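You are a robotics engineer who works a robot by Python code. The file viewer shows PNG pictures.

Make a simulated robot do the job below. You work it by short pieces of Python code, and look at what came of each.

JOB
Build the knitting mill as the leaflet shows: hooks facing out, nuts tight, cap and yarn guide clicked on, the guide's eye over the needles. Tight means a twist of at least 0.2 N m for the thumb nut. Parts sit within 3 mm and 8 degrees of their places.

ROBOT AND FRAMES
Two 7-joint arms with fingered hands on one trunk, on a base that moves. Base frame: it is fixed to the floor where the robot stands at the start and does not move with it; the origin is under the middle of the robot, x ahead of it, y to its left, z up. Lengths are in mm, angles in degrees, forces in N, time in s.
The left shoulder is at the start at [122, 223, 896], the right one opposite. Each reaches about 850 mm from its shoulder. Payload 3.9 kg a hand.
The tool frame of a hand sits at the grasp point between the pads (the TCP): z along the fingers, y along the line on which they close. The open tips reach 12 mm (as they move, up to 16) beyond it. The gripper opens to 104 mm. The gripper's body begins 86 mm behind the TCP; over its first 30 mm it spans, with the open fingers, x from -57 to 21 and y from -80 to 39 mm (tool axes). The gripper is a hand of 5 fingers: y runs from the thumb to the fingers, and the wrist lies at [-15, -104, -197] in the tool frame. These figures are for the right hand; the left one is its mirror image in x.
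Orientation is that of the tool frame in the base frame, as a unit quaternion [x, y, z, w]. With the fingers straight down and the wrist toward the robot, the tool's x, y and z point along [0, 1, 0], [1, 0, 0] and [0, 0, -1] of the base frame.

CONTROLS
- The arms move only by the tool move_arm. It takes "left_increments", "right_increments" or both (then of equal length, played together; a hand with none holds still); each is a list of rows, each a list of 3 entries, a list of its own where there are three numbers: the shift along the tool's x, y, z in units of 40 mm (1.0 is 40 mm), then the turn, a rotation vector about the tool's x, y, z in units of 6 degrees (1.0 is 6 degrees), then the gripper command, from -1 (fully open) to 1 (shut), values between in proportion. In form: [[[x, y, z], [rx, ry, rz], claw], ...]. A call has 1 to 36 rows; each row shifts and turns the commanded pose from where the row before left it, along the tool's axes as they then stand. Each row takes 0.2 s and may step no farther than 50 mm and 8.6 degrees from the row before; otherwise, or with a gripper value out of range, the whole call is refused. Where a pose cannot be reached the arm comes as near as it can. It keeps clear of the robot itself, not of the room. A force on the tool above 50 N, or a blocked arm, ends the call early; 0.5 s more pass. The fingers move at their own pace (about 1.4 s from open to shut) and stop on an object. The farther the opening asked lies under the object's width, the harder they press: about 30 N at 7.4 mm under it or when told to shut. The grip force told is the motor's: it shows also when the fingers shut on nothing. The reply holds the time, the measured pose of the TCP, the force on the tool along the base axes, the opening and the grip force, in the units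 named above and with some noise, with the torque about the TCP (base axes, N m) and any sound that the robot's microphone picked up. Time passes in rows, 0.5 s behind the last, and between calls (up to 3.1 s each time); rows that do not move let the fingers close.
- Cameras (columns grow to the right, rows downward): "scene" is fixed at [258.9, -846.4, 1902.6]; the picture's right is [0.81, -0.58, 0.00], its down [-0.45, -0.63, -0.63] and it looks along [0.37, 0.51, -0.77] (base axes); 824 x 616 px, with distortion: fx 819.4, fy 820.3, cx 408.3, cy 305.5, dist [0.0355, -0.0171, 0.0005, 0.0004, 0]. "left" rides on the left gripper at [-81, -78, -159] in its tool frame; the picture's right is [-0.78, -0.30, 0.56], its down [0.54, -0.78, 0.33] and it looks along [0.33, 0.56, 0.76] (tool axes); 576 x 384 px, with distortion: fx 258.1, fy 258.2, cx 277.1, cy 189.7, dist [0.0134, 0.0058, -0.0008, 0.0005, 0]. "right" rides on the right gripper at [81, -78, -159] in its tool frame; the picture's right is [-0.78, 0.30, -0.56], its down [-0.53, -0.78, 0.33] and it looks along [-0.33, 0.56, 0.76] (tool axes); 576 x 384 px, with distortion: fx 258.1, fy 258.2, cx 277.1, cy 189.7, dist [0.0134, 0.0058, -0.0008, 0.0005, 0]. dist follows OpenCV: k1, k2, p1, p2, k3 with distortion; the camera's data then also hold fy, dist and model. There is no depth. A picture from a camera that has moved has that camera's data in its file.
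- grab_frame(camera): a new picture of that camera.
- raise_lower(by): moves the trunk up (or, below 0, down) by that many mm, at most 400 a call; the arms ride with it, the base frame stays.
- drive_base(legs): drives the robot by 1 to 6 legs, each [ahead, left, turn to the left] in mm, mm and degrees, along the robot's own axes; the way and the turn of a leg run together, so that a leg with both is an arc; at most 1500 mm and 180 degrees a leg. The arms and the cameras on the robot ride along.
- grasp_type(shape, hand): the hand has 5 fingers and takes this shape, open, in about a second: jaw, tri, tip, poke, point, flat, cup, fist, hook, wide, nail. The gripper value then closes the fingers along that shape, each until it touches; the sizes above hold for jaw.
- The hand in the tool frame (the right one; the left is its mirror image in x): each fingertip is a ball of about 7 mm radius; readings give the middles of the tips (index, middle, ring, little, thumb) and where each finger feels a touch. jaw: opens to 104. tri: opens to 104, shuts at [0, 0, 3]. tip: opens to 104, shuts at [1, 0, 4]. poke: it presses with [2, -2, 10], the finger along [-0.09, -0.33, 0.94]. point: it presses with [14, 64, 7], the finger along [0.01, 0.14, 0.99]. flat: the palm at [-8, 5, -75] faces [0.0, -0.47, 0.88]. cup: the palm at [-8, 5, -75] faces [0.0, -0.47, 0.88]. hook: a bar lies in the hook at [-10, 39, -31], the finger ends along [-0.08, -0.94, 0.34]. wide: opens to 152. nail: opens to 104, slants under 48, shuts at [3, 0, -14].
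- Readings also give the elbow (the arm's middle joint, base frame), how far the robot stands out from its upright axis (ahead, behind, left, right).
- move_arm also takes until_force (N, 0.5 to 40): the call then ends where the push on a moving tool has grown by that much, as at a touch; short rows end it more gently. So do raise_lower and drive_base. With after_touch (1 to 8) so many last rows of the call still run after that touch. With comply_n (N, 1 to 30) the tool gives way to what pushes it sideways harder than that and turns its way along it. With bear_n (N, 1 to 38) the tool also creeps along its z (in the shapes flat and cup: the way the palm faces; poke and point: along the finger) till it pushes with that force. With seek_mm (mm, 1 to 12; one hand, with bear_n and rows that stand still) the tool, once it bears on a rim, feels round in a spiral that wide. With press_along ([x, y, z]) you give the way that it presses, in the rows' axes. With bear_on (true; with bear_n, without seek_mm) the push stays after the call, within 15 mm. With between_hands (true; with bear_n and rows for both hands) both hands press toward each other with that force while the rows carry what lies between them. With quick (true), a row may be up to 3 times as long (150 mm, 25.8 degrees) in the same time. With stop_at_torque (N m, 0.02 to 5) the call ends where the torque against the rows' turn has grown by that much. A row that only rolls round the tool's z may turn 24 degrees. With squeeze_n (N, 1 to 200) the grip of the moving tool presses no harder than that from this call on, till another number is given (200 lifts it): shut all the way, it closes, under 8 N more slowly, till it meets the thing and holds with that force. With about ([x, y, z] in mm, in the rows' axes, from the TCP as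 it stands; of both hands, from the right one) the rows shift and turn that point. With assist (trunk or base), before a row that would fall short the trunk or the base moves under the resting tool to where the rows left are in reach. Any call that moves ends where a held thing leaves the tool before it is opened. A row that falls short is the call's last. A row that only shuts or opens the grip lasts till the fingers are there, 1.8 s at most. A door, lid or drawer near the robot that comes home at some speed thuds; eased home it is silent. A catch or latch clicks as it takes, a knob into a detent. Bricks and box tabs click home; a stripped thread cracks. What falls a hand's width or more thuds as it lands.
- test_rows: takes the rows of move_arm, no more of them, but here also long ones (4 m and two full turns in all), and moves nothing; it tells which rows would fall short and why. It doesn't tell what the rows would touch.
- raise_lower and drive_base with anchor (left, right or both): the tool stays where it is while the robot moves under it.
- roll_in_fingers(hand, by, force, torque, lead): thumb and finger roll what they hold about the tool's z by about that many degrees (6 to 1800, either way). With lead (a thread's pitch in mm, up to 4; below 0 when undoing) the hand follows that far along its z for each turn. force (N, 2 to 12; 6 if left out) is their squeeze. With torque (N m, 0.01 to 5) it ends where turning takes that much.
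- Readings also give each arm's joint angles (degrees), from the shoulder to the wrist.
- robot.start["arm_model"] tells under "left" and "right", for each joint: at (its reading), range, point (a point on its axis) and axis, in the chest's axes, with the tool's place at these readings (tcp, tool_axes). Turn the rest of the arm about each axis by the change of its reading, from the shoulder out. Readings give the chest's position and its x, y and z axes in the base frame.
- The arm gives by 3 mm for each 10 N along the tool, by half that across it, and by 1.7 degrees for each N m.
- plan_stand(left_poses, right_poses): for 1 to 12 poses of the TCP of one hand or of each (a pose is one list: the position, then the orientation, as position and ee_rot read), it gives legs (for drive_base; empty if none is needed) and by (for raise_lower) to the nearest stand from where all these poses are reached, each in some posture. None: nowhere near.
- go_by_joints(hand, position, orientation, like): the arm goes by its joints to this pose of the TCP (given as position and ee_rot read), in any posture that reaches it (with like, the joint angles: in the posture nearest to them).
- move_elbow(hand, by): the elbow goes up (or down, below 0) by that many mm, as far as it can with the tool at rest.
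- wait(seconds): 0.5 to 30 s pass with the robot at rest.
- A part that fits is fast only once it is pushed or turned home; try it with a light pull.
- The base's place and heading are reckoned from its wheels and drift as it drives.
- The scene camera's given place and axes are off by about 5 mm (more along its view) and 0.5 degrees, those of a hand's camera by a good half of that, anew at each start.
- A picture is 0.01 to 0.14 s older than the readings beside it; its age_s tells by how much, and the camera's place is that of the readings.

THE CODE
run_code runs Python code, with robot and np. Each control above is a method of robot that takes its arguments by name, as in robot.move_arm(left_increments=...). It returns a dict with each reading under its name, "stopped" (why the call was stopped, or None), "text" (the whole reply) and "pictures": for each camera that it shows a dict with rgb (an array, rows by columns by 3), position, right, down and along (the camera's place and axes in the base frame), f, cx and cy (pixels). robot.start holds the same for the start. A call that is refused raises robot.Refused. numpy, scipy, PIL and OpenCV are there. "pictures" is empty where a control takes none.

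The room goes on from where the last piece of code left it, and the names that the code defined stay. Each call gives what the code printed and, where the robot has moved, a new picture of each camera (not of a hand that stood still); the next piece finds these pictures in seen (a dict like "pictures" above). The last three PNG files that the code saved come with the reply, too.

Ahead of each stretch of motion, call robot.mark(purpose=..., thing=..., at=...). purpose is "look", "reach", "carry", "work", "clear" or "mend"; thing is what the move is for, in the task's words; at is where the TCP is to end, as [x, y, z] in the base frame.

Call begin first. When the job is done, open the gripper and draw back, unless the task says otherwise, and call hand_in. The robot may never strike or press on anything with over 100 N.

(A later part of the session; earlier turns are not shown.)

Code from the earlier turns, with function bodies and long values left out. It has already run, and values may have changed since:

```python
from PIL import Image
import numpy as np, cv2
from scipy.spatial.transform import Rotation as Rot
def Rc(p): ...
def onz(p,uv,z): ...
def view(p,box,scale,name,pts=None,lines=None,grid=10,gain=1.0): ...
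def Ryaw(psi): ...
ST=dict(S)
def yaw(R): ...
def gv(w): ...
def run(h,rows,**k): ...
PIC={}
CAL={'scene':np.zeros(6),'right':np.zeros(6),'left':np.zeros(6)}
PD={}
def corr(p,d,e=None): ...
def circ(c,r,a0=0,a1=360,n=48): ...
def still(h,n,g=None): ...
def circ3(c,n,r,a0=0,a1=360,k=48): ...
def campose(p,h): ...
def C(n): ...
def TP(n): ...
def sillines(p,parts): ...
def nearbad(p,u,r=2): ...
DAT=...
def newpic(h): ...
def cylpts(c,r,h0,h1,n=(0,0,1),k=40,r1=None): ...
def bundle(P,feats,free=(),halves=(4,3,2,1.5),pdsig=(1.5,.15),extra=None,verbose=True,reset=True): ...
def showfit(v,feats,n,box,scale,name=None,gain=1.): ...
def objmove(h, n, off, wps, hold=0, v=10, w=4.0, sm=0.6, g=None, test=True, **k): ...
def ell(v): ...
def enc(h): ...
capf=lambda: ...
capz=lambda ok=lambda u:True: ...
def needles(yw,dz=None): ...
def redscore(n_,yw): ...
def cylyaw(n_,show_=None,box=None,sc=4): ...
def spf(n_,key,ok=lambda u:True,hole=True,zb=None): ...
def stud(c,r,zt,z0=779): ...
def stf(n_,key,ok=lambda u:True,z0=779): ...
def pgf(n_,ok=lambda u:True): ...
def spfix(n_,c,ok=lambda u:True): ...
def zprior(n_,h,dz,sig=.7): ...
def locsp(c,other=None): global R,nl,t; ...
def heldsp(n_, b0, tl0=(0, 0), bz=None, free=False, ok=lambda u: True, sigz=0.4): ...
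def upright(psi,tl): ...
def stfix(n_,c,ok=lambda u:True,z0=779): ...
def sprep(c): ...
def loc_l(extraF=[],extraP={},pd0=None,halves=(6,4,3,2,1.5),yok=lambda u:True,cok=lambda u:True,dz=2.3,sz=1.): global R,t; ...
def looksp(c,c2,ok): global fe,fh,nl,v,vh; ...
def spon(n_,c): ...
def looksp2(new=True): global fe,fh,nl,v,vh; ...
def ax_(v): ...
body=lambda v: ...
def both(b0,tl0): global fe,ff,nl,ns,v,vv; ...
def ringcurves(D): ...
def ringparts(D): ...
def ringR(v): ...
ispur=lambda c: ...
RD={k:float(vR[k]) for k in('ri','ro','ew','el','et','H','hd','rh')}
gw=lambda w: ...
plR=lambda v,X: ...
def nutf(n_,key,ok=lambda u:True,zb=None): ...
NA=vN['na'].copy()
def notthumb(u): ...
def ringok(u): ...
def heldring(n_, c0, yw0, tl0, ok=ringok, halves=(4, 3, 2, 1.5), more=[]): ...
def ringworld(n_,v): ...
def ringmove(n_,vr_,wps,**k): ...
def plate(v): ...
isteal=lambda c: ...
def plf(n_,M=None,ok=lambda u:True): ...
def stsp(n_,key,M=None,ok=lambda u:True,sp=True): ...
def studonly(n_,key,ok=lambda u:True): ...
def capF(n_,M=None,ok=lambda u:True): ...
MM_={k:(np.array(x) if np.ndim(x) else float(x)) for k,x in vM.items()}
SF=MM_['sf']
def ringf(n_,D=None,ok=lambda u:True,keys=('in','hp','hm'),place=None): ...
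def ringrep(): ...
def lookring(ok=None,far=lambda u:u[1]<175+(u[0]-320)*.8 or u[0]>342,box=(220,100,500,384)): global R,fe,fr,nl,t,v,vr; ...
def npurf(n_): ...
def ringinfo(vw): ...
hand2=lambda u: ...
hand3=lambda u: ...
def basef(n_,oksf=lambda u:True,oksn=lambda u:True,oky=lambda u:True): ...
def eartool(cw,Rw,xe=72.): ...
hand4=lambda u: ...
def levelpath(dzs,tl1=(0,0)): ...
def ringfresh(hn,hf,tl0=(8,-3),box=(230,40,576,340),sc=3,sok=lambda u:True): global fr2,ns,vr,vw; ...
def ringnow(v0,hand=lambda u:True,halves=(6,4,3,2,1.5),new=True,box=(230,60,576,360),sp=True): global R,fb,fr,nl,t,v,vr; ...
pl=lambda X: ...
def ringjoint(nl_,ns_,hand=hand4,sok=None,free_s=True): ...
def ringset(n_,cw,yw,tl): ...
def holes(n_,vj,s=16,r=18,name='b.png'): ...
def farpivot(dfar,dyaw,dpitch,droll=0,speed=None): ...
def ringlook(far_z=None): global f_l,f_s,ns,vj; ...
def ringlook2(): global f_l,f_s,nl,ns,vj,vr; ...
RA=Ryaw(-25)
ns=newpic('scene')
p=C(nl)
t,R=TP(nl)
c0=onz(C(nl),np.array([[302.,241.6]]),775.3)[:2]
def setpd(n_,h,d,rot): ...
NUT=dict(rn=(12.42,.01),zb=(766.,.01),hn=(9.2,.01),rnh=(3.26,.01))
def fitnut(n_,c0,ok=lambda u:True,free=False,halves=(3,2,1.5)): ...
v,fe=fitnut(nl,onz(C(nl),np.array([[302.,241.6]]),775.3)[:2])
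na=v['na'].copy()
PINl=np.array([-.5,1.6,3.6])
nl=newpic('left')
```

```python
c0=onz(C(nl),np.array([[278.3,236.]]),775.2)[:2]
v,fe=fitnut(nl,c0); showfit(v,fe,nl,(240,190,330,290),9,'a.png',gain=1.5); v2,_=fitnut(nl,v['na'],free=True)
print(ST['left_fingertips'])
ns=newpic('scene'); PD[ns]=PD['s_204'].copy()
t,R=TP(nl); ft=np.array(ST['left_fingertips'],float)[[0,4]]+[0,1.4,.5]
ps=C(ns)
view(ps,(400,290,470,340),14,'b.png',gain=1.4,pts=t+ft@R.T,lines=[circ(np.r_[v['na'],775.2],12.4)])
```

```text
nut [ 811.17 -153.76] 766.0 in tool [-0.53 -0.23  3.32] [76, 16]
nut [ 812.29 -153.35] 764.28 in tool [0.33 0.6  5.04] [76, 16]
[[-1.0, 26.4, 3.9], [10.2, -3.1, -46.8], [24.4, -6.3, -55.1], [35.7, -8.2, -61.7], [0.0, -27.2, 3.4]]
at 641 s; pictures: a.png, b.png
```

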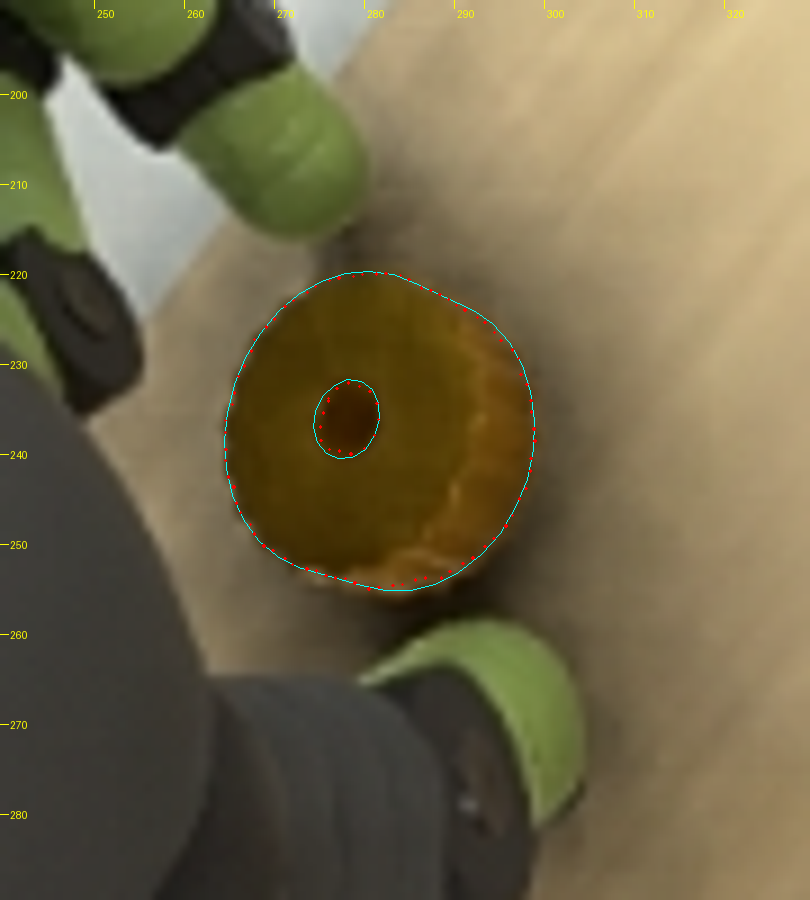

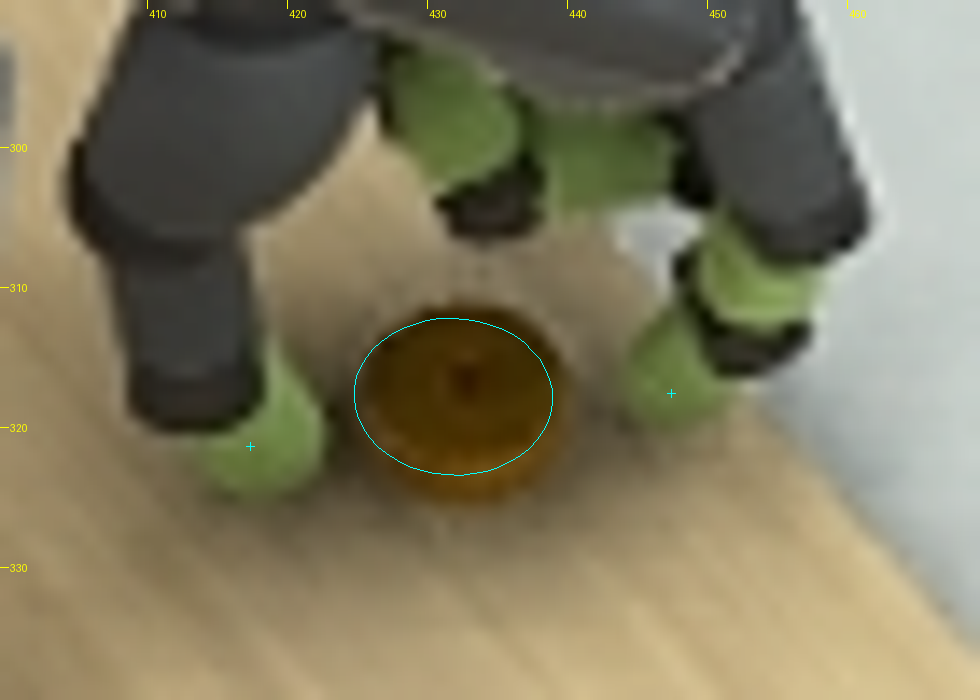

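```python
r=run('left',still('left',2,1.0),squeeze_n=5)
nl=newpic('left'); setpd(nl,'left',np.array([2,.3,2.6]),[.5,-.3,0])
v,fe=fitnut(nl,v['na']); showfit(v,fe,nl,(240,190,330,290),9,'a.png',gain=1.5); v2,_=fitnut(nl,v['na'],free=True); print(ST['left_fingertips'])
```

```text
left [ 809.43 -161.77  773.63] yaw -25.8 F [0.7, 0.5, 0.0] w 23.9 grip 5.0 q [122  10 -99  41  97 -55   8] 
  >> left_mean force: [0.13, -0.09, 0.08] | left_touch: [[-0.8, 12.1, 3.5], -, -, -, [0.8, -12.5, 3.5]] | right_mean force: [-0.03, -0.02, 0.17]
nut [ 812.51 -154.72] 766.0 in tool [0.15 1.3  4.31] [56, 16]
nut [ 812.71 -154.66] 765.76 in tool [0.28 1.45 4.55] [56, 16]
[[-0.9, 18.6, 3.6], [9.5, -3.0, -51.2], [24.6, -7.1, -59.2], [36.0, -8.5, -66.2], [-0.4, -18.3, 3.6]]
at 643 s; pictures: scene, left, a.png
```

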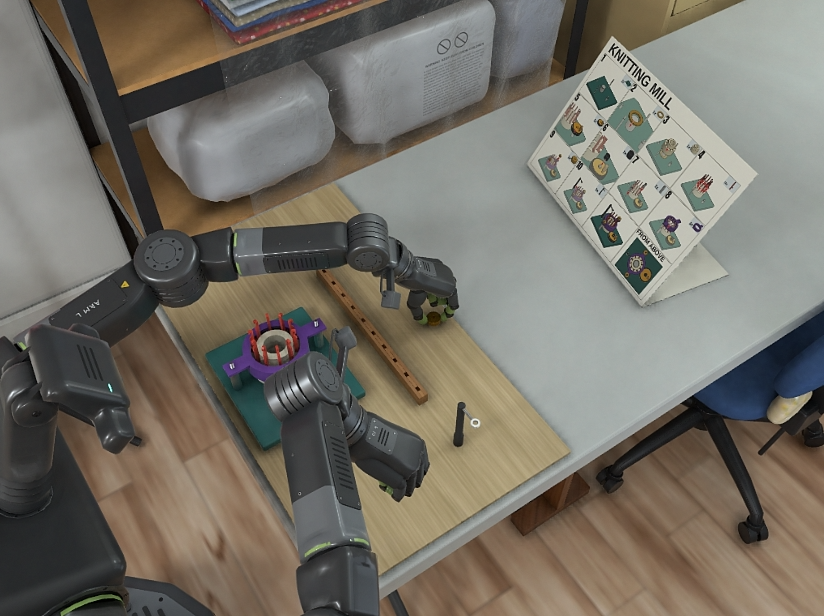

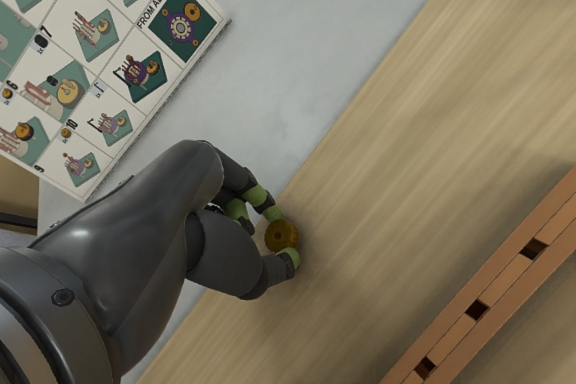

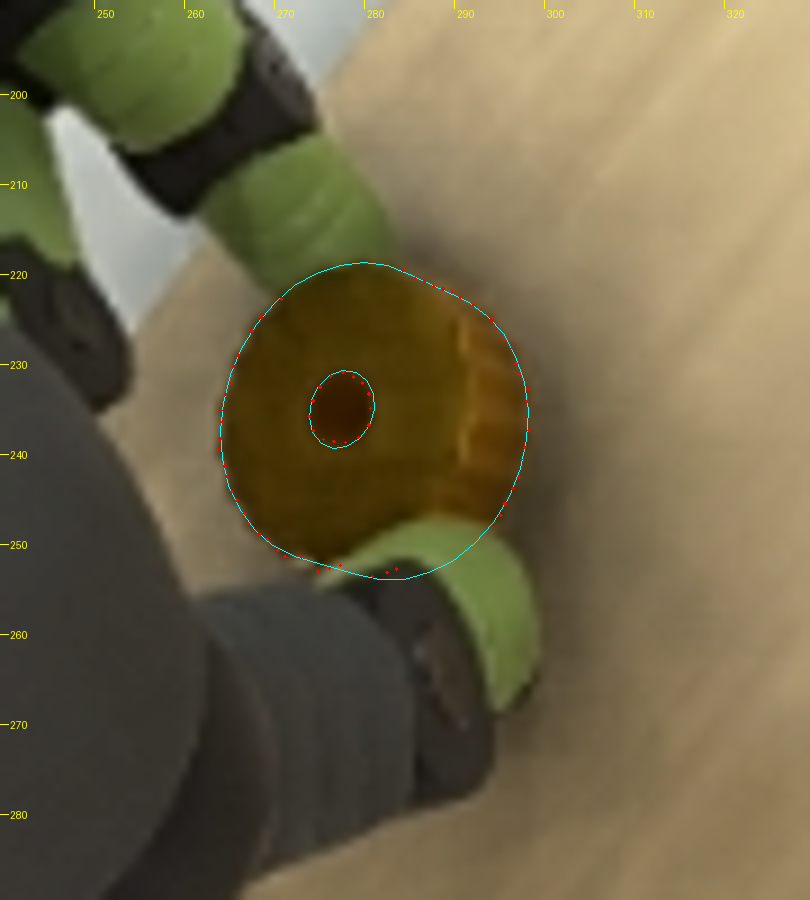

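```python
t,R=TP(nl); offA=R.T@(np.r_[v['na'],771.]-t); axA=R.T@[0,0,1.]
robot.mark(purpose='carry',thing='thumb nut',at=[614,-97,868])
RF=Ryaw(-82)
p0=np.r_[v['na'],771.]
r=objmove('left',nl,offA,[(p0+[0,0,22],R,9),(p0+[-40,12,85],Ryaw(-36)),(np.r_[SF+[30,-8],888],Ryaw(-78)),(np.r_[SF+[-2.5,0.6],878],RF,14),(np.r_[SF+[-2.5,0.6],867],RF,8)],v=30,w=6.5)
nl=newpic('left'); ns=newpic('scene')
```

```text
left [613.12 -91.27 865.88] yaw -82.7 F [0.1, 0.6, -0.5] w 23.3 grip 4.8 q [127  39 -82  81 120 -78 -37] 
  >> left_touch: [[-0.6, 13.4, 3.1], -, -, -, [1.8, -11.6, 2.9]]
at 647 s; pictures: scene, left
```

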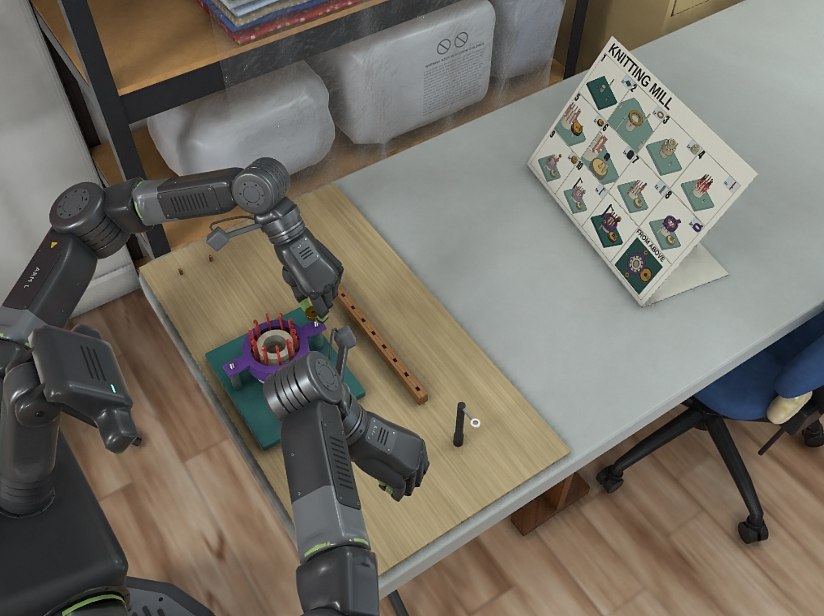

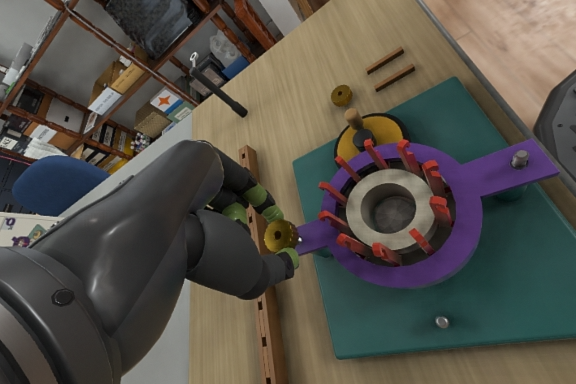

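```python
def nutaxis(v): a=np.r_[np.tan(np.radians(v['nt'])),1.]; return a/np.linalg.norm(a)
def nutH(n_,ok=lambda u:True,chan=[-.6,-.1,.9],minG=2,hole=True):
    # v['nc'] = point on the axis 4.2 under the top
    F=[dict(n=n_,kind='s',t='nut',f=lambda v:[cylpts(v['nc'],12.42,-5,4.2,nutaxis(v),k=32)],chan=chan,minG=minG,step=1.,ok=ok)]
    if hole: F.append(dict(n=n_,kind='c',t='nuth',f=lambda v:circ3(v['nc']+4.2*nutaxis(v),nutaxis(v),3.1,k=16),minG=6,half=1.5,ok=ok))
    return F
def ringfix(n_,ok=lambda u:True,keys=('in',)): return ringf(n_,RD,ok,keys=keys,place=lambda v,X:np.r_[v['rc'],834.2]+X@Rot.from_euler('z',v['ry'],degrees=True).as_matrix().T)
def millf(n_,ok=lambda u:True):
    npur=npurf(n_)
    return plf(n_,MM_,lambda u:npur(u) and ok(u))+[dict(n=n_,kind='c',t='cI',f=lambda v:circ(np.r_[v['cy'],838.66],18.2,n=50),ok=lambda u:npur(u) and ok(u) and not nearbad(PIC[n_],u),sig=.6)]+ringfix(n_,ok)
MP=dict(cy=([542.55,-87.85],.15),rc=([542.9,-88.3],.3),ry=(177.6,.3))
setpd(nl,'left',np.array([4,-.5,2.5]),[.6,-.45,0])
fm=millf(nl,lambda u:u[0]>304)
v=bundle(MP,fm,free=[nl],halves=(8,6,4,3,2,1.5),pdsig=(6,.6),reset=False); t,R=TP(nl); print(t,t-enc('left')[0],R[:,2])
fn=nutH(nl,ok=lambda u:not(u[0]>293 and 232<u[1]<247) and not(u[1]>249 and u[0]<282))
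vn=bundle(dict(nc=(t+R@offA,.6),nt=(np.degrees((R@axA)[:2]),3)),fn,halves=(2,1.5)); print('in tool',R.T@(vn['nc']-t),offA)
showfit({**v,**vn},fm+fn,nl,(240,110,576,340),3,'a.png',gain=1.3)
im=showfit({**v,**vn},fm+fn,nl,(255,205,335,275),12,None,gain=1.5); im.save('b.png')
PD[ns]=PD['s_204'].copy()
view(C(ns),(290,290,345,345),16,'c.png',gain=1.4,lines=sillines(C(ns),fn[0]['f'](vn))+sillines(C(ns),stud(SF,3,846,834)))
```

```text
cy [543.16 -87.87] +- [0.17 0.12]
   rc [543.39 -88.6 ] +- [0.15 0.12]
   ry 177.6 +- 0.09
   pd l_224 [-7.25 -0.78  0.93  0.57 -0.77  0.18]
   feats [('l_224', 'plate', 50, 0.13), ('l_224', 'cI', 50, 0.23), ('l_224', 'sil', 235, 0.38), ('l_224', 'in', 58, 0.22)]
[617.49 -87.48 867.74] [ 4.64 -0.9   1.95] [ 0.    0.01 -1.  ]
   nc [617.95 -88.89 863.06] +- [0.27 0.23 0.45]
   nt [ 2.21 -3.61] +- [0.99 1.18]
   feats [('l_224', 'nut', 30, 0.17), ('l_224', 'nuth', 16, 0.19)]
in tool [0.23 1.52 4.66] [0.15 1.3  4.31]
at 647 s; pictures: a.png, b.png, c.png
```

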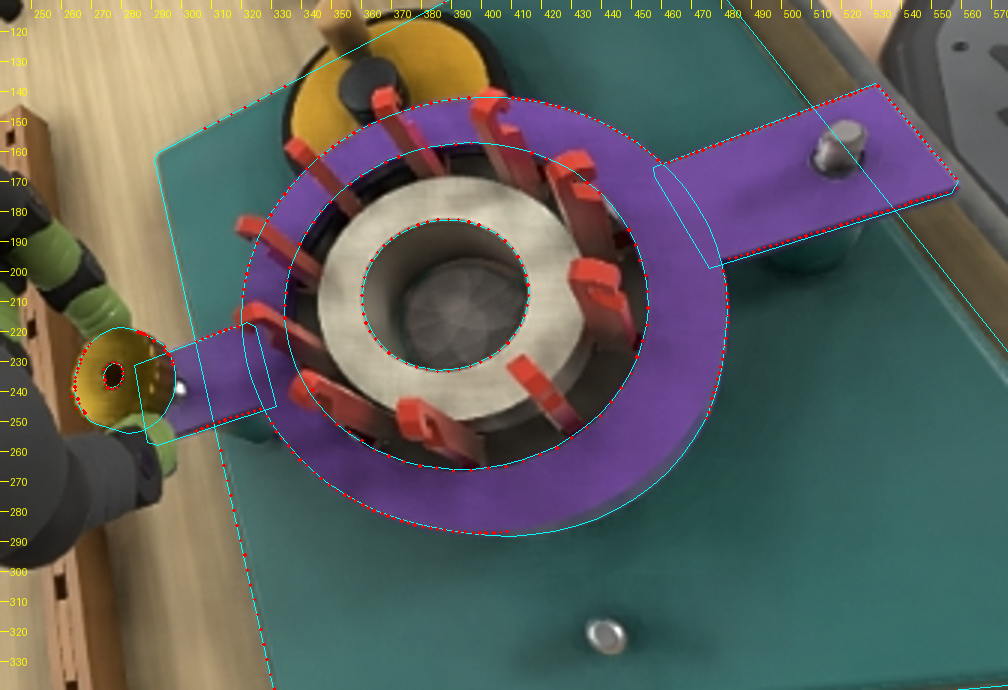

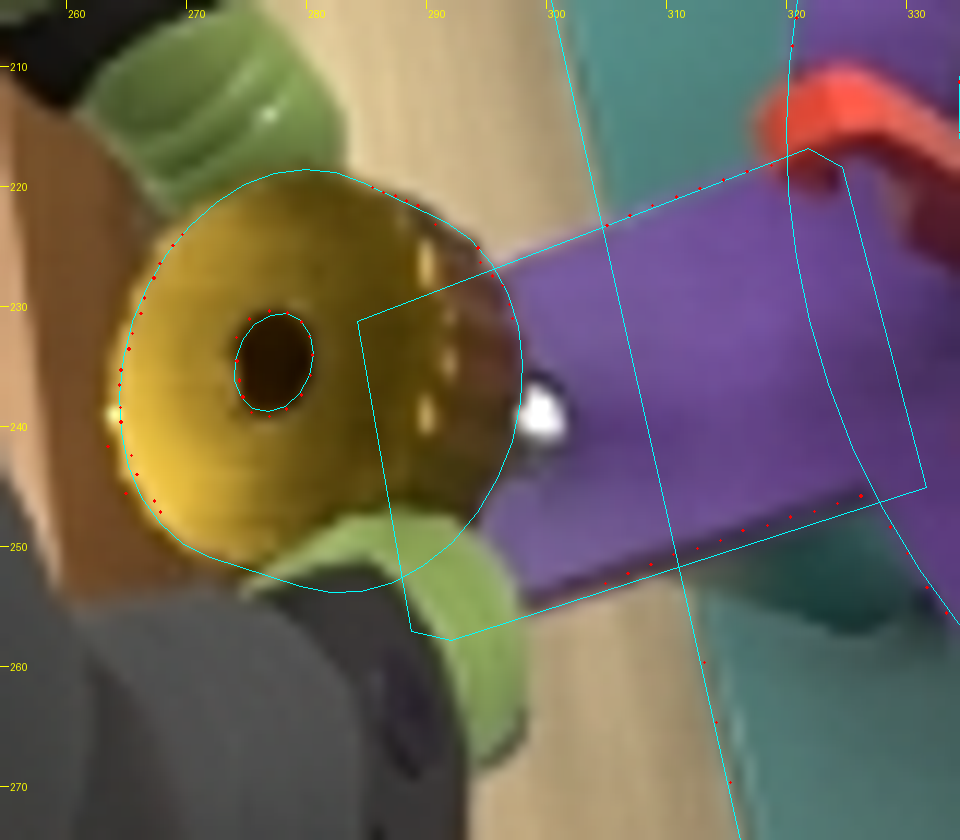

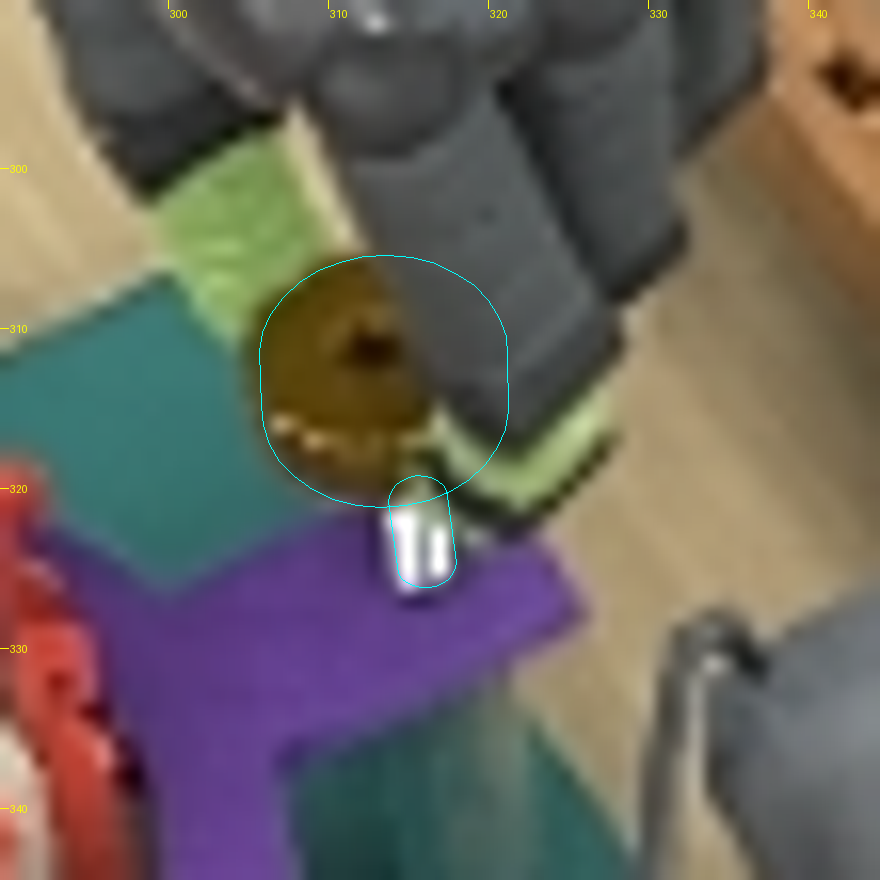

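```python
def ringtop(n_,ok=lambda u:True,keys=('in','o1','o2','ep1','ep2','ep3','em1','em2')):
    pl=lambda v,X:np.r_[v['rc'],834.2]+X@Rot.from_euler('z',v['ry'],degrees=True).as_matrix().T
    return [dict(n=n_,kind='c',t=k,f=lambda v,k=k:pl(v,ringcurves(RD)[k]),minG=5,half=3,ok=ok,sig=.6) for k in keys]
def nutjoint(n_,ns_,h,off,hok,nok,snok,sok,box=(290,290,345,345),S=SF):
    npur=npurf(n_); nps=npurf(ns_)
    f_h=plf(n_,MM_,lambda u:npur(u) and hok(u))+[dict(n=n_,kind='c',t='cI',f=lambda v:circ(np.r_[v['cy'],838.66],18.2,n=50),ok=lambda u:npur(u) and hok(u) and not nearbad(PIC[n_],u),sig=.6)]+ringfix(n_,hok)+nutH(n_,nok)
    f_s=ringfix(ns_,sok)+plf(ns_,MM_,nps)+[dict(n=ns_,kind='c',t='cI',f=lambda v:circ(np.r_[v['cy'],838.66],18.2,n=50),ok=lambda u:u[1]<343 and sok(u),sig=.6)]+(nutH(ns_,snok) if snok else [])
    t,R=TP(n_)
    def ex(v,Q):
        t_,R_=campose(corr(Q[n_],-CAL[h]),h); return np.r_[(R_.T@(v['nc']-t_)-off)/.5,(v['cy']-v['rc']-[-.3,.4])/.3]
    vv=bundle(dict(cy=([542.55,-87.85],.5),rc=([542.9,-88.3],.5),ry=(177.6,.3),nc=(t+R@off,3),nt=([0,0],2)),f_h+f_s,free=[n_,ns_],halves=(2.5,2,1.5),pdsig=(6,.5),reset=False,extra=ex)
    Rr=Rot.from_euler('z',vv['ry'],degrees=True).as_matrix()[:2,:2]
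    print('holes',vv['rc']+Rr@[RD['hd'],0],vv['rc']-Rr@[RD['hd'],0]); t,R=TP(n_); print('in tool',R.T@(vv['nc']-t),'d',t-enc(h)[0],'nut-stud',vv['nc'][:2]-S,'bottom',vv['nc'][2]-10.5)
    im=showfit(vv,f_s,ns_,box,16,None,gain=1.4); im.save('b.png'); return vv,f_h,f_s
nokL=lambda u:not(u[0]>293 and 232<u[1]<247) and not(u[1]>249 and u[0]<282)
sokF=lambda u:u[0]<309 and not(u[0]>275 and u[1]>350)
vv,f_h,f_s=nutjoint(nl,ns,'left',np.array([.2,1.4,4.4]),lambda u:u[0]>304,nokL,lambda u:u[0]<314.5 and u[1]<320.5 and not(u[0]>313 and u[1]<309),sokF)
showfit(vv,f_h,nl,(240,110,576,340),3,'a.png',gain=1.3)
```

```text
cy [543.52 -87.87] +- [0.14 0.13]
   rc [543.67 -88.53] +- [0.12 0.11]
   ry 177.61 +- 0.08
   nc [618.23 -88.74 863.01] +- [0.21 0.16 0.26]
   nt [ 2.4  -2.62] +- [0.91 1.11]
   pd l_224 [-7.64 -0.27  1.13  0.5  -0.82  0.24]
   pd s_225 [ 9.92 -6.83  7.06  0.3   0.43  0.01]
   feats [('l_224', 'plate', 51, 0.07), ('l_224', 'cI', 50, 0.22), ('l_224', 'sil', 234, 0.35), ('l_224', 'in', 58, 0.23), ('l_224', 'nut', 32, 0.23), ('l_224', 'nuth', 16, 0.17), ('s_225', 'sil', 68, 0.1), ('s_225', 'in', 50, 0.12), ('s_225', 'plate', 25, 0.18), ('s_225', 'cI', 24, 0.21), ('s_225', 'nut', 6, 0.28), ('s_225', 'nuth', 14, 0.34)]
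holes [467.98 -85.37] [619.35 -91.69]
in tool [0.18 1.43 4.54] d [ 4.99 -0.82  1.77] nut-stud [-0.56  2.37] bottom 852.5075693810968
at 647 s; pictures: b.png, a.png
```

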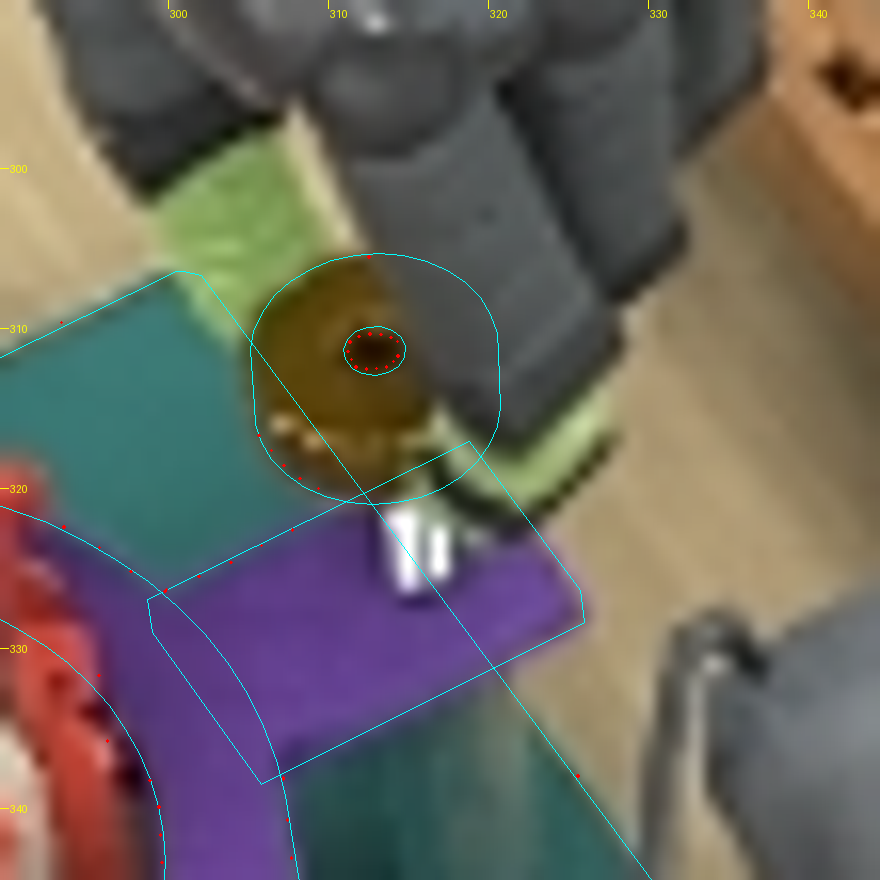

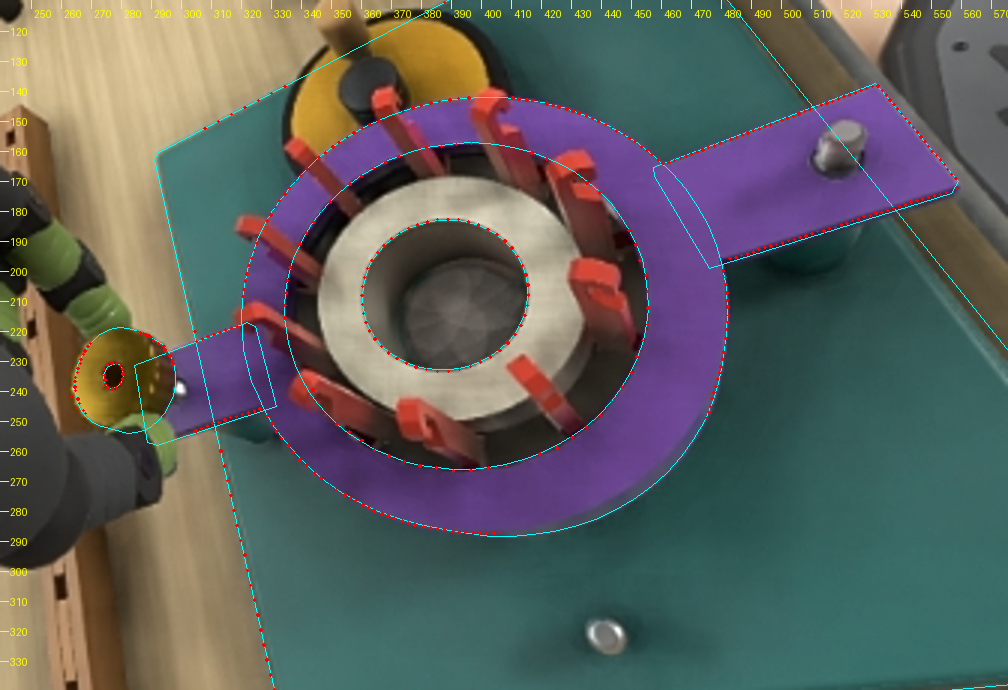

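```python
offA=np.array([.2,1.42,4.5])
t,R=TP(nl)
r=objmove('left',nl,offA,[(np.r_[619.6,-91.3,858.8],RF)],v=2.5)
def nutlookL():
    global nl,ns,vv,f_h,f_s,SFn
    n0,s0=nl,ns; nl=newpic('left'); ns=newpic('scene'); PD[nl]=PD[n0].copy(); PD[ns]=PD[s0].copy()
    fm=millf(nl,lambda u:u[0]>304); bundle(dict(cy=([543.5,-87.87],.2),rc=([543.67,-88.53],.2),ry=(177.6,.2)),fm,free=[nl],halves=(6,4,3,2),pdsig=(6,.6),reset=False,verbose=False)
    vv,f_h,f_s=nutjoint(nl,ns,'left',offA,lambda u:u[0]>304,nokL,lambda u:u[0]<315 and u[1]<325 and not(u[0]>313.5 and u[1]<311.5),sokF)
    SFn=vv['rc']-Rot.from_euler('z',vv['ry'],degrees=True).as_matrix()[:2,:2]@[RD['hd'],0]+[.15,.45]; print('nut - stud',vv['nc'][:2]-SFn)
    showfit(vv,f_h,nl,(245,195,335,275),11,'a.png',gain=1.5)
nutlookL()
```

```text
left [613.1  -95.8  861.21] yaw -82.5 F [0.0, -0.5, -0.4] w 22.5 grip 4.7 q [126  39 -82  81 120 -77 -37] 
  >> left_touch: [[-0.9, 12.4, 4.1], -, -, -, [0.1, -12.1, 2.8]]
   cy [543.49 -88.01] +- [0.15 0.14]
   rc [543.65 -88.65] +- [0.13 0.13]
   ry 177.65 +- 0.07
   nc [618.19 -93.05 857.28] +- [0.21 0.21 0.27]
   nt [ 2.71 -0.37] +- [0.97 1.09]
   pd l_226 [-7.63  0.5   1.75  0.48 -0.89  0.1 ]
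   pd s_227 [ 9.73 -5.25  7.54  0.24  0.42 -0.  ]
   feats [('l_226', 'plate', 52, 0.1), ('l_226', 'cI', 50, 0.23), ('l_226', 'sil', 246, 0.37), ('l_226', 'in', 62, 0.33), ('l_226', 'nut', 31, 0.26), ('l_226', 'nuth', 16, 0.26), ('s_227', 'sil', 69, 0.12), ('s_227', 'in', 48, 0.14), ('s_227', 'plate', 27, 0.15), ('s_227', 'cI', 25, 0.21), ('s_227', 'nut', 9, 0.28), ('s_227', 'nuth', 9, 0.27)]
holes [467.96 -85.53] [619.33 -91.76]
in tool [-0.32  1.44  4.77] d [ 5.68 -1.12  1.35] nut-stud [-0.61 -1.94] bottom 846.7770006398551
nut - stud [-1.3  -1.75]
at 648 s; pictures: scene, left, b.png, a.png
```

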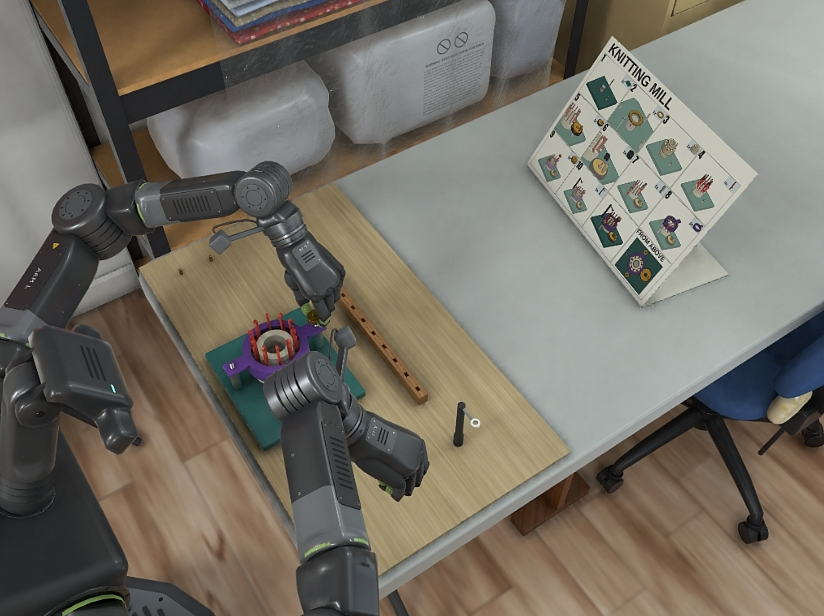

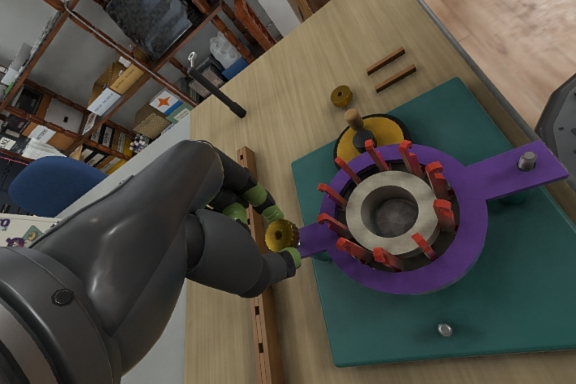

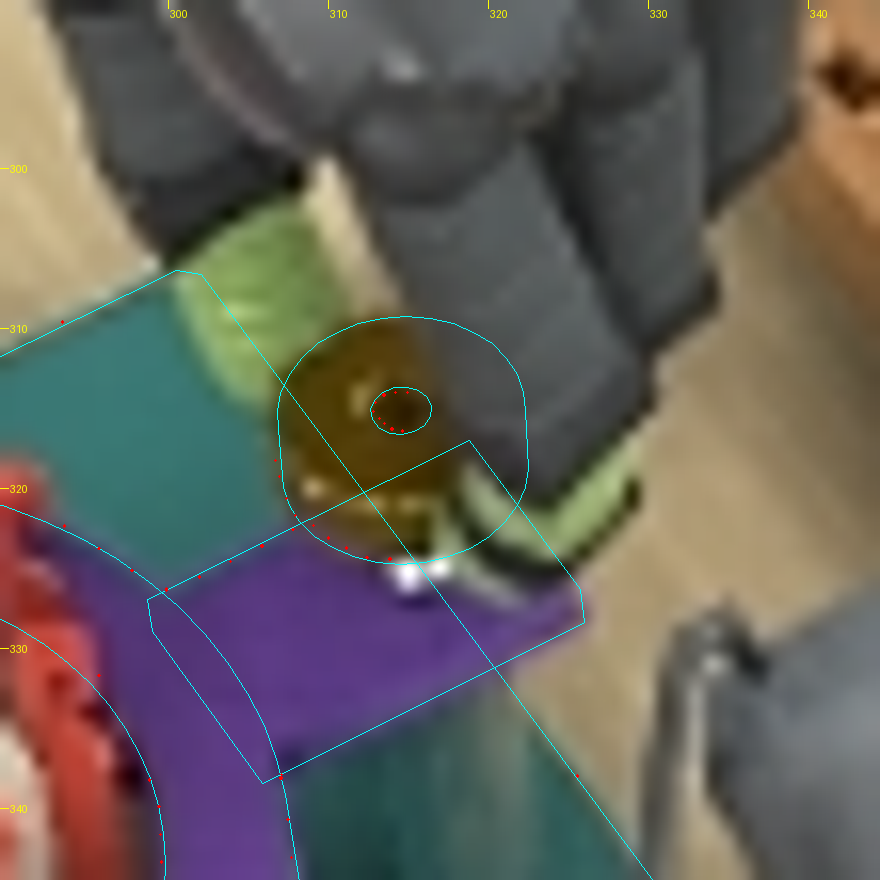

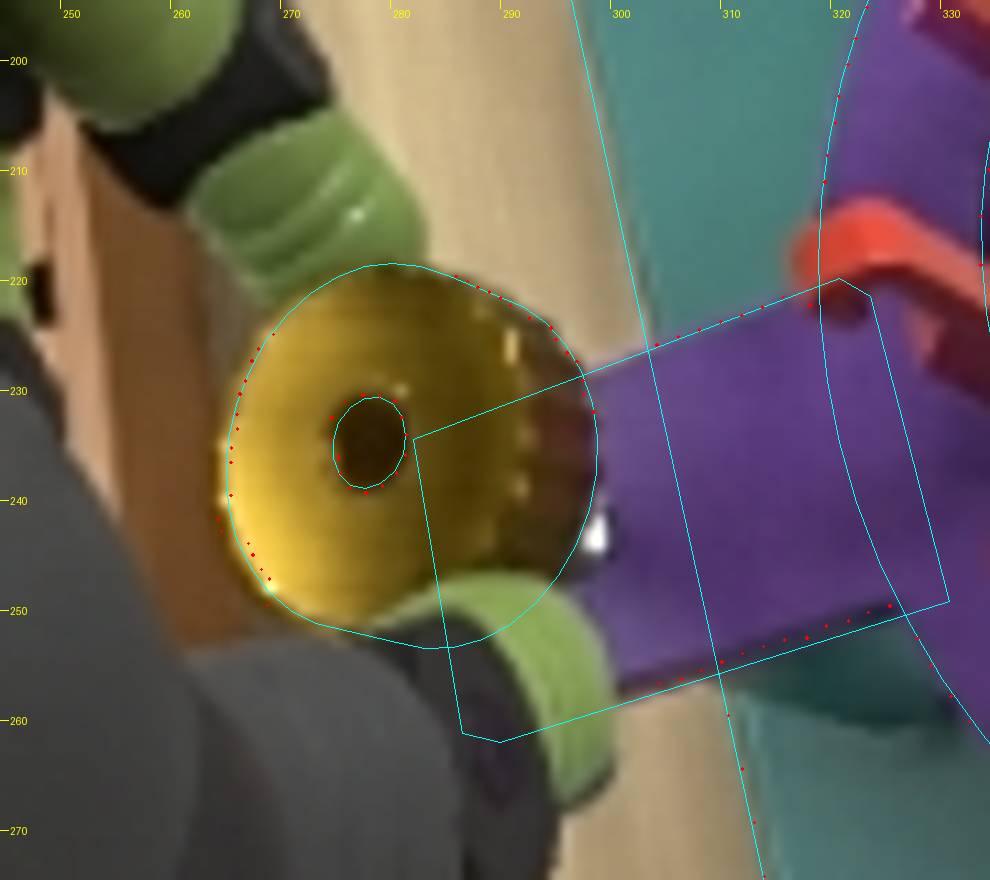

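```python
t,R=TP(nl); offA=R.T@(vv['nc']-t)
r=objmove('left',nl,offA,[(np.r_[SFn,vv['nc'][2]+.3],RF)],v=1.5)
nutlookL()
```

```text
left [616.2  -95.09 861.88] yaw -83.2 F [-0.3, 0.2, 0.3] w 22.5 grip 5.5 q [126  39 -82  80 120 -77 -38] 
  >> left_touch: [[-0.2, 13.5, 4.4], -, -, -, [0.6, -11.5, 2.3]]
   cy [543.46 -87.81] +- [0.17 0.18]
   rc [543.62 -88.49] +- [0.15 0.17]
   ry 177.65 +- 0.08
   nc [620.24 -91.34 856.94] +- [0.23 0.25 0.28]
   nt [ 2.2  -1.44] +- [0.94 1.08]
   pd l_228 [-5.58  0.9   1.44  0.57 -0.73  0.2 ]
   pd s_229 [ 6.17 -6.58  7.06  0.29  0.28  0.03]
   feats [('l_228', 'plate', 53, 0.07), ('l_228', 'cI', 50, 0.23), ('l_228', 'sil', 242, 0.34), ('l_228', 'in', 62, 0.28), ('l_228', 'nut', 31, 0.18), ('l_228', 'nuth', 16, 0.23), ('s_229', 'sil', 70, 0.11), ('s_229', 'in', 48, 0.14), ('s_229', 'plate', 26, 0.13), ('s_229', 'cI', 24, 0.23), ('s_229', 'nut', 7, 0.22), ('s_229', 'nuth', 7, 0.13)]
holes [467.93 -85.38] [619.31 -91.61]
in tool [-0.28  1.44  4.96] d [ 4.93 -0.65  1.1 ] nut-stud [ 1.45 -0.22] bottom 846.4361054194098
nut - stud [ 0.78 -0.18]
at 649 s; pictures: scene, b.png, a.png
```

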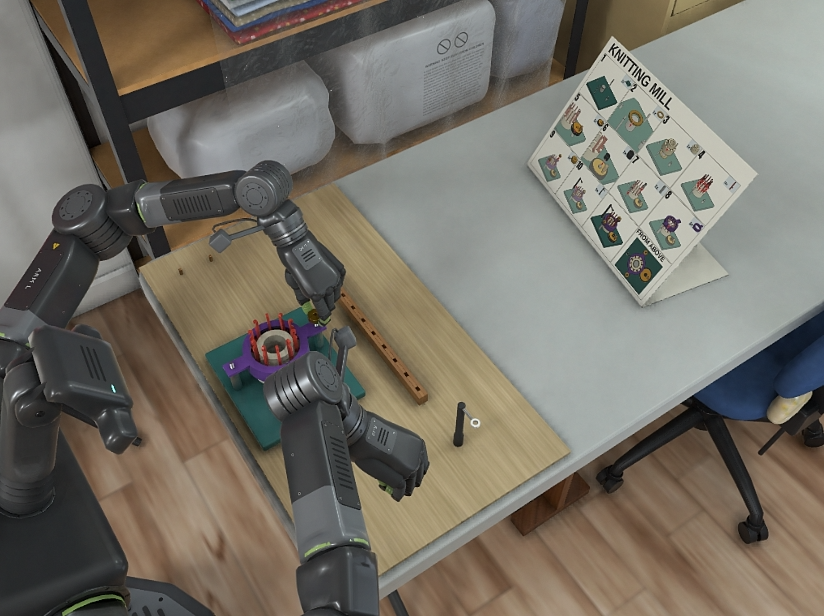

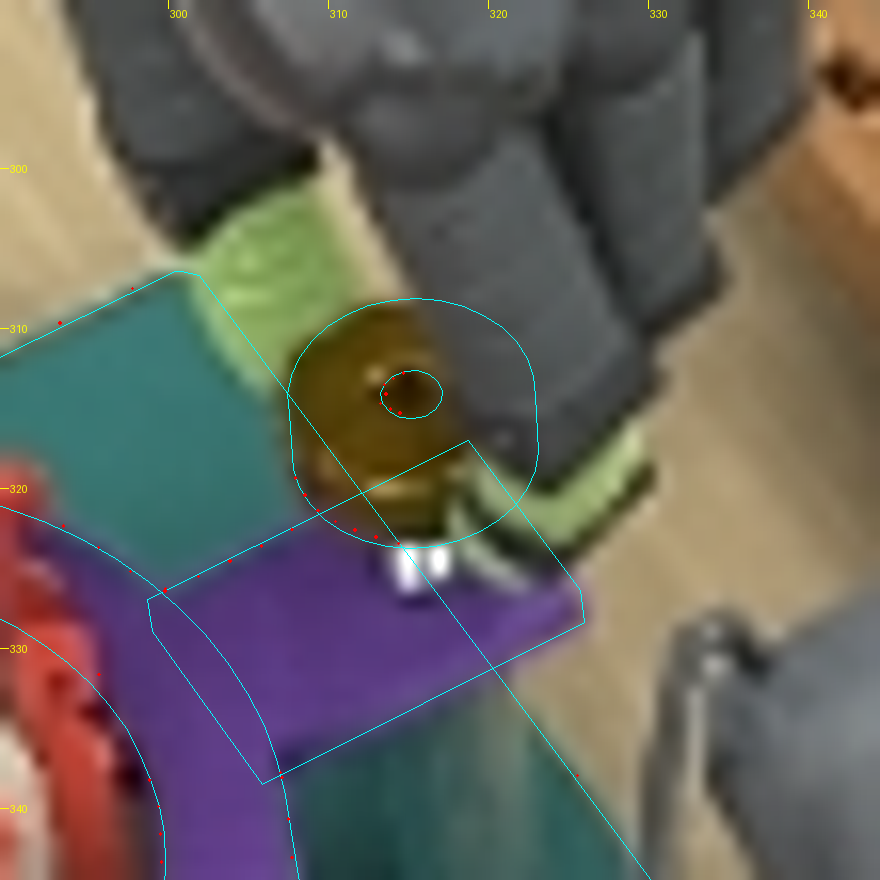

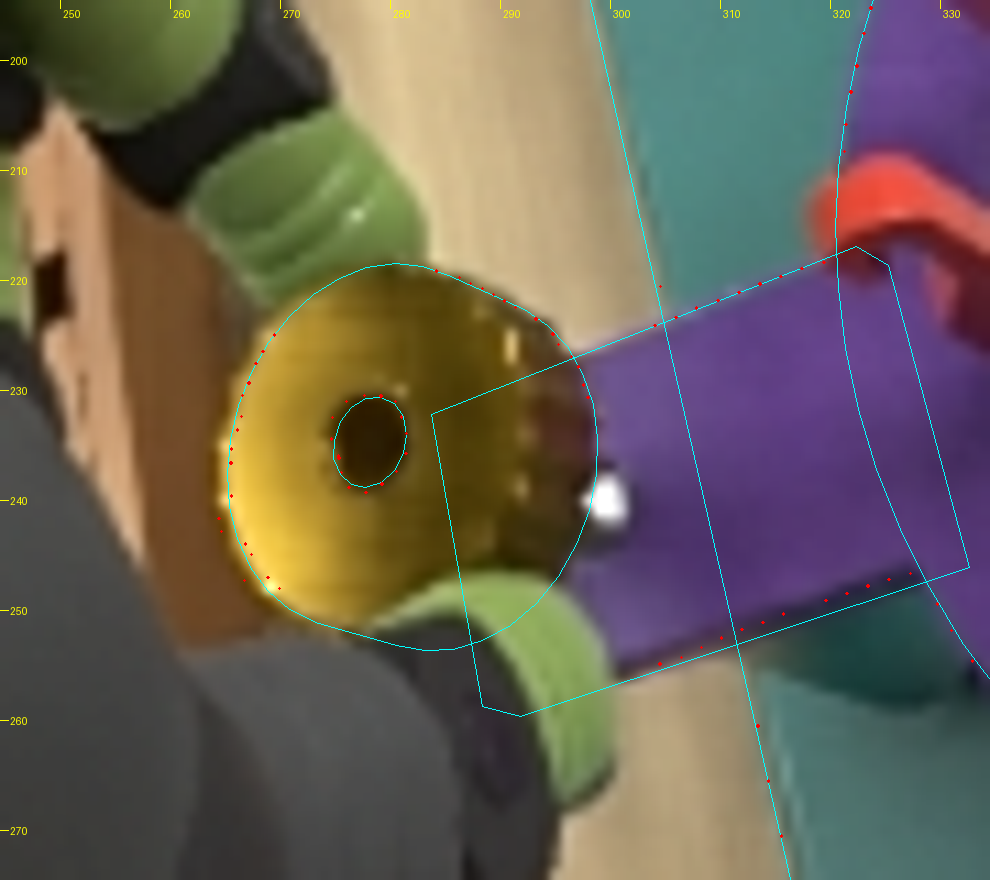

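```python
t,R=TP(nl); offA=R.T@(vv['nc']-t); z0=vv['nc'][2]
r=objmove('left',nl,offA,[(np.r_[vv['nc'][:2]+[-.4,0],z0-2],R),(np.r_[vv['nc'][:2]+[-.4,0],z0-11],R)],v=1.0,until_force=2.5)
nutlookL()
```

```text
left [615.62 -94.95 851.65] yaw -83.1 F [-1.4, 0.6, 0.3] w 21.7 grip 5.4 q [125  39 -82  81 119 -76 -38] stopped in row 13 (left hand): the force on the tool changed by as much as was asked; the commanded pose now lies on the row's line, as far along as the tool got
  >> left_touch: [[-1.1, 13.0, 3.2], -, -, -, [-0.1, -12.1, 2.6]]
   cy [543.54 -87.91] +- [0.15 0.12]
   rc [543.7  -88.46] +- [0.12 0.09]
   ry 177.85 +- 0.08
   nc [619.42 -91.4  846.93] +- [0.2  0.18 0.26]
   nt [ 0.6  -1.46] +- [0.97 1.07]
   pd l_230 [-6.44  1.28  1.47  0.52 -0.92  0.19]
   pd s_231 [ 7.72 -4.44  7.32  0.18  0.35  0.11]
   feats [('l_230', 'plate', 50, 0.12), ('l_230', 'cI', 50, 0.23), ('l_230', 'sil', 225, 0.26), ('l_230', 'in', 58, 0.22), ('l_230', 'nut', 35, 0.29), ('l_230', 'nuth', 16, 0.26), ('s_231', 'sil', 68, 0.12), ('s_231', 'in', 51, 0.12), ('s_231', 'plate', 26, 0.29), ('s_231', 'cI', 24, 0.21), ('s_231', 'nut', 5, 0.07), ('s_231', 'nuth', 7, 0.26)]
holes [468.   -85.62] [619.4 -91.3]
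in tool [-0.84  1.68  4.76] d [ 4.79 -0.28  0.97] nut-stud [ 0.62 -0.28] bottom 836.4339203900623
nut - stud [-0.13 -0.55]
at 652 s; pictures: scene, left, b.png, a.png
```

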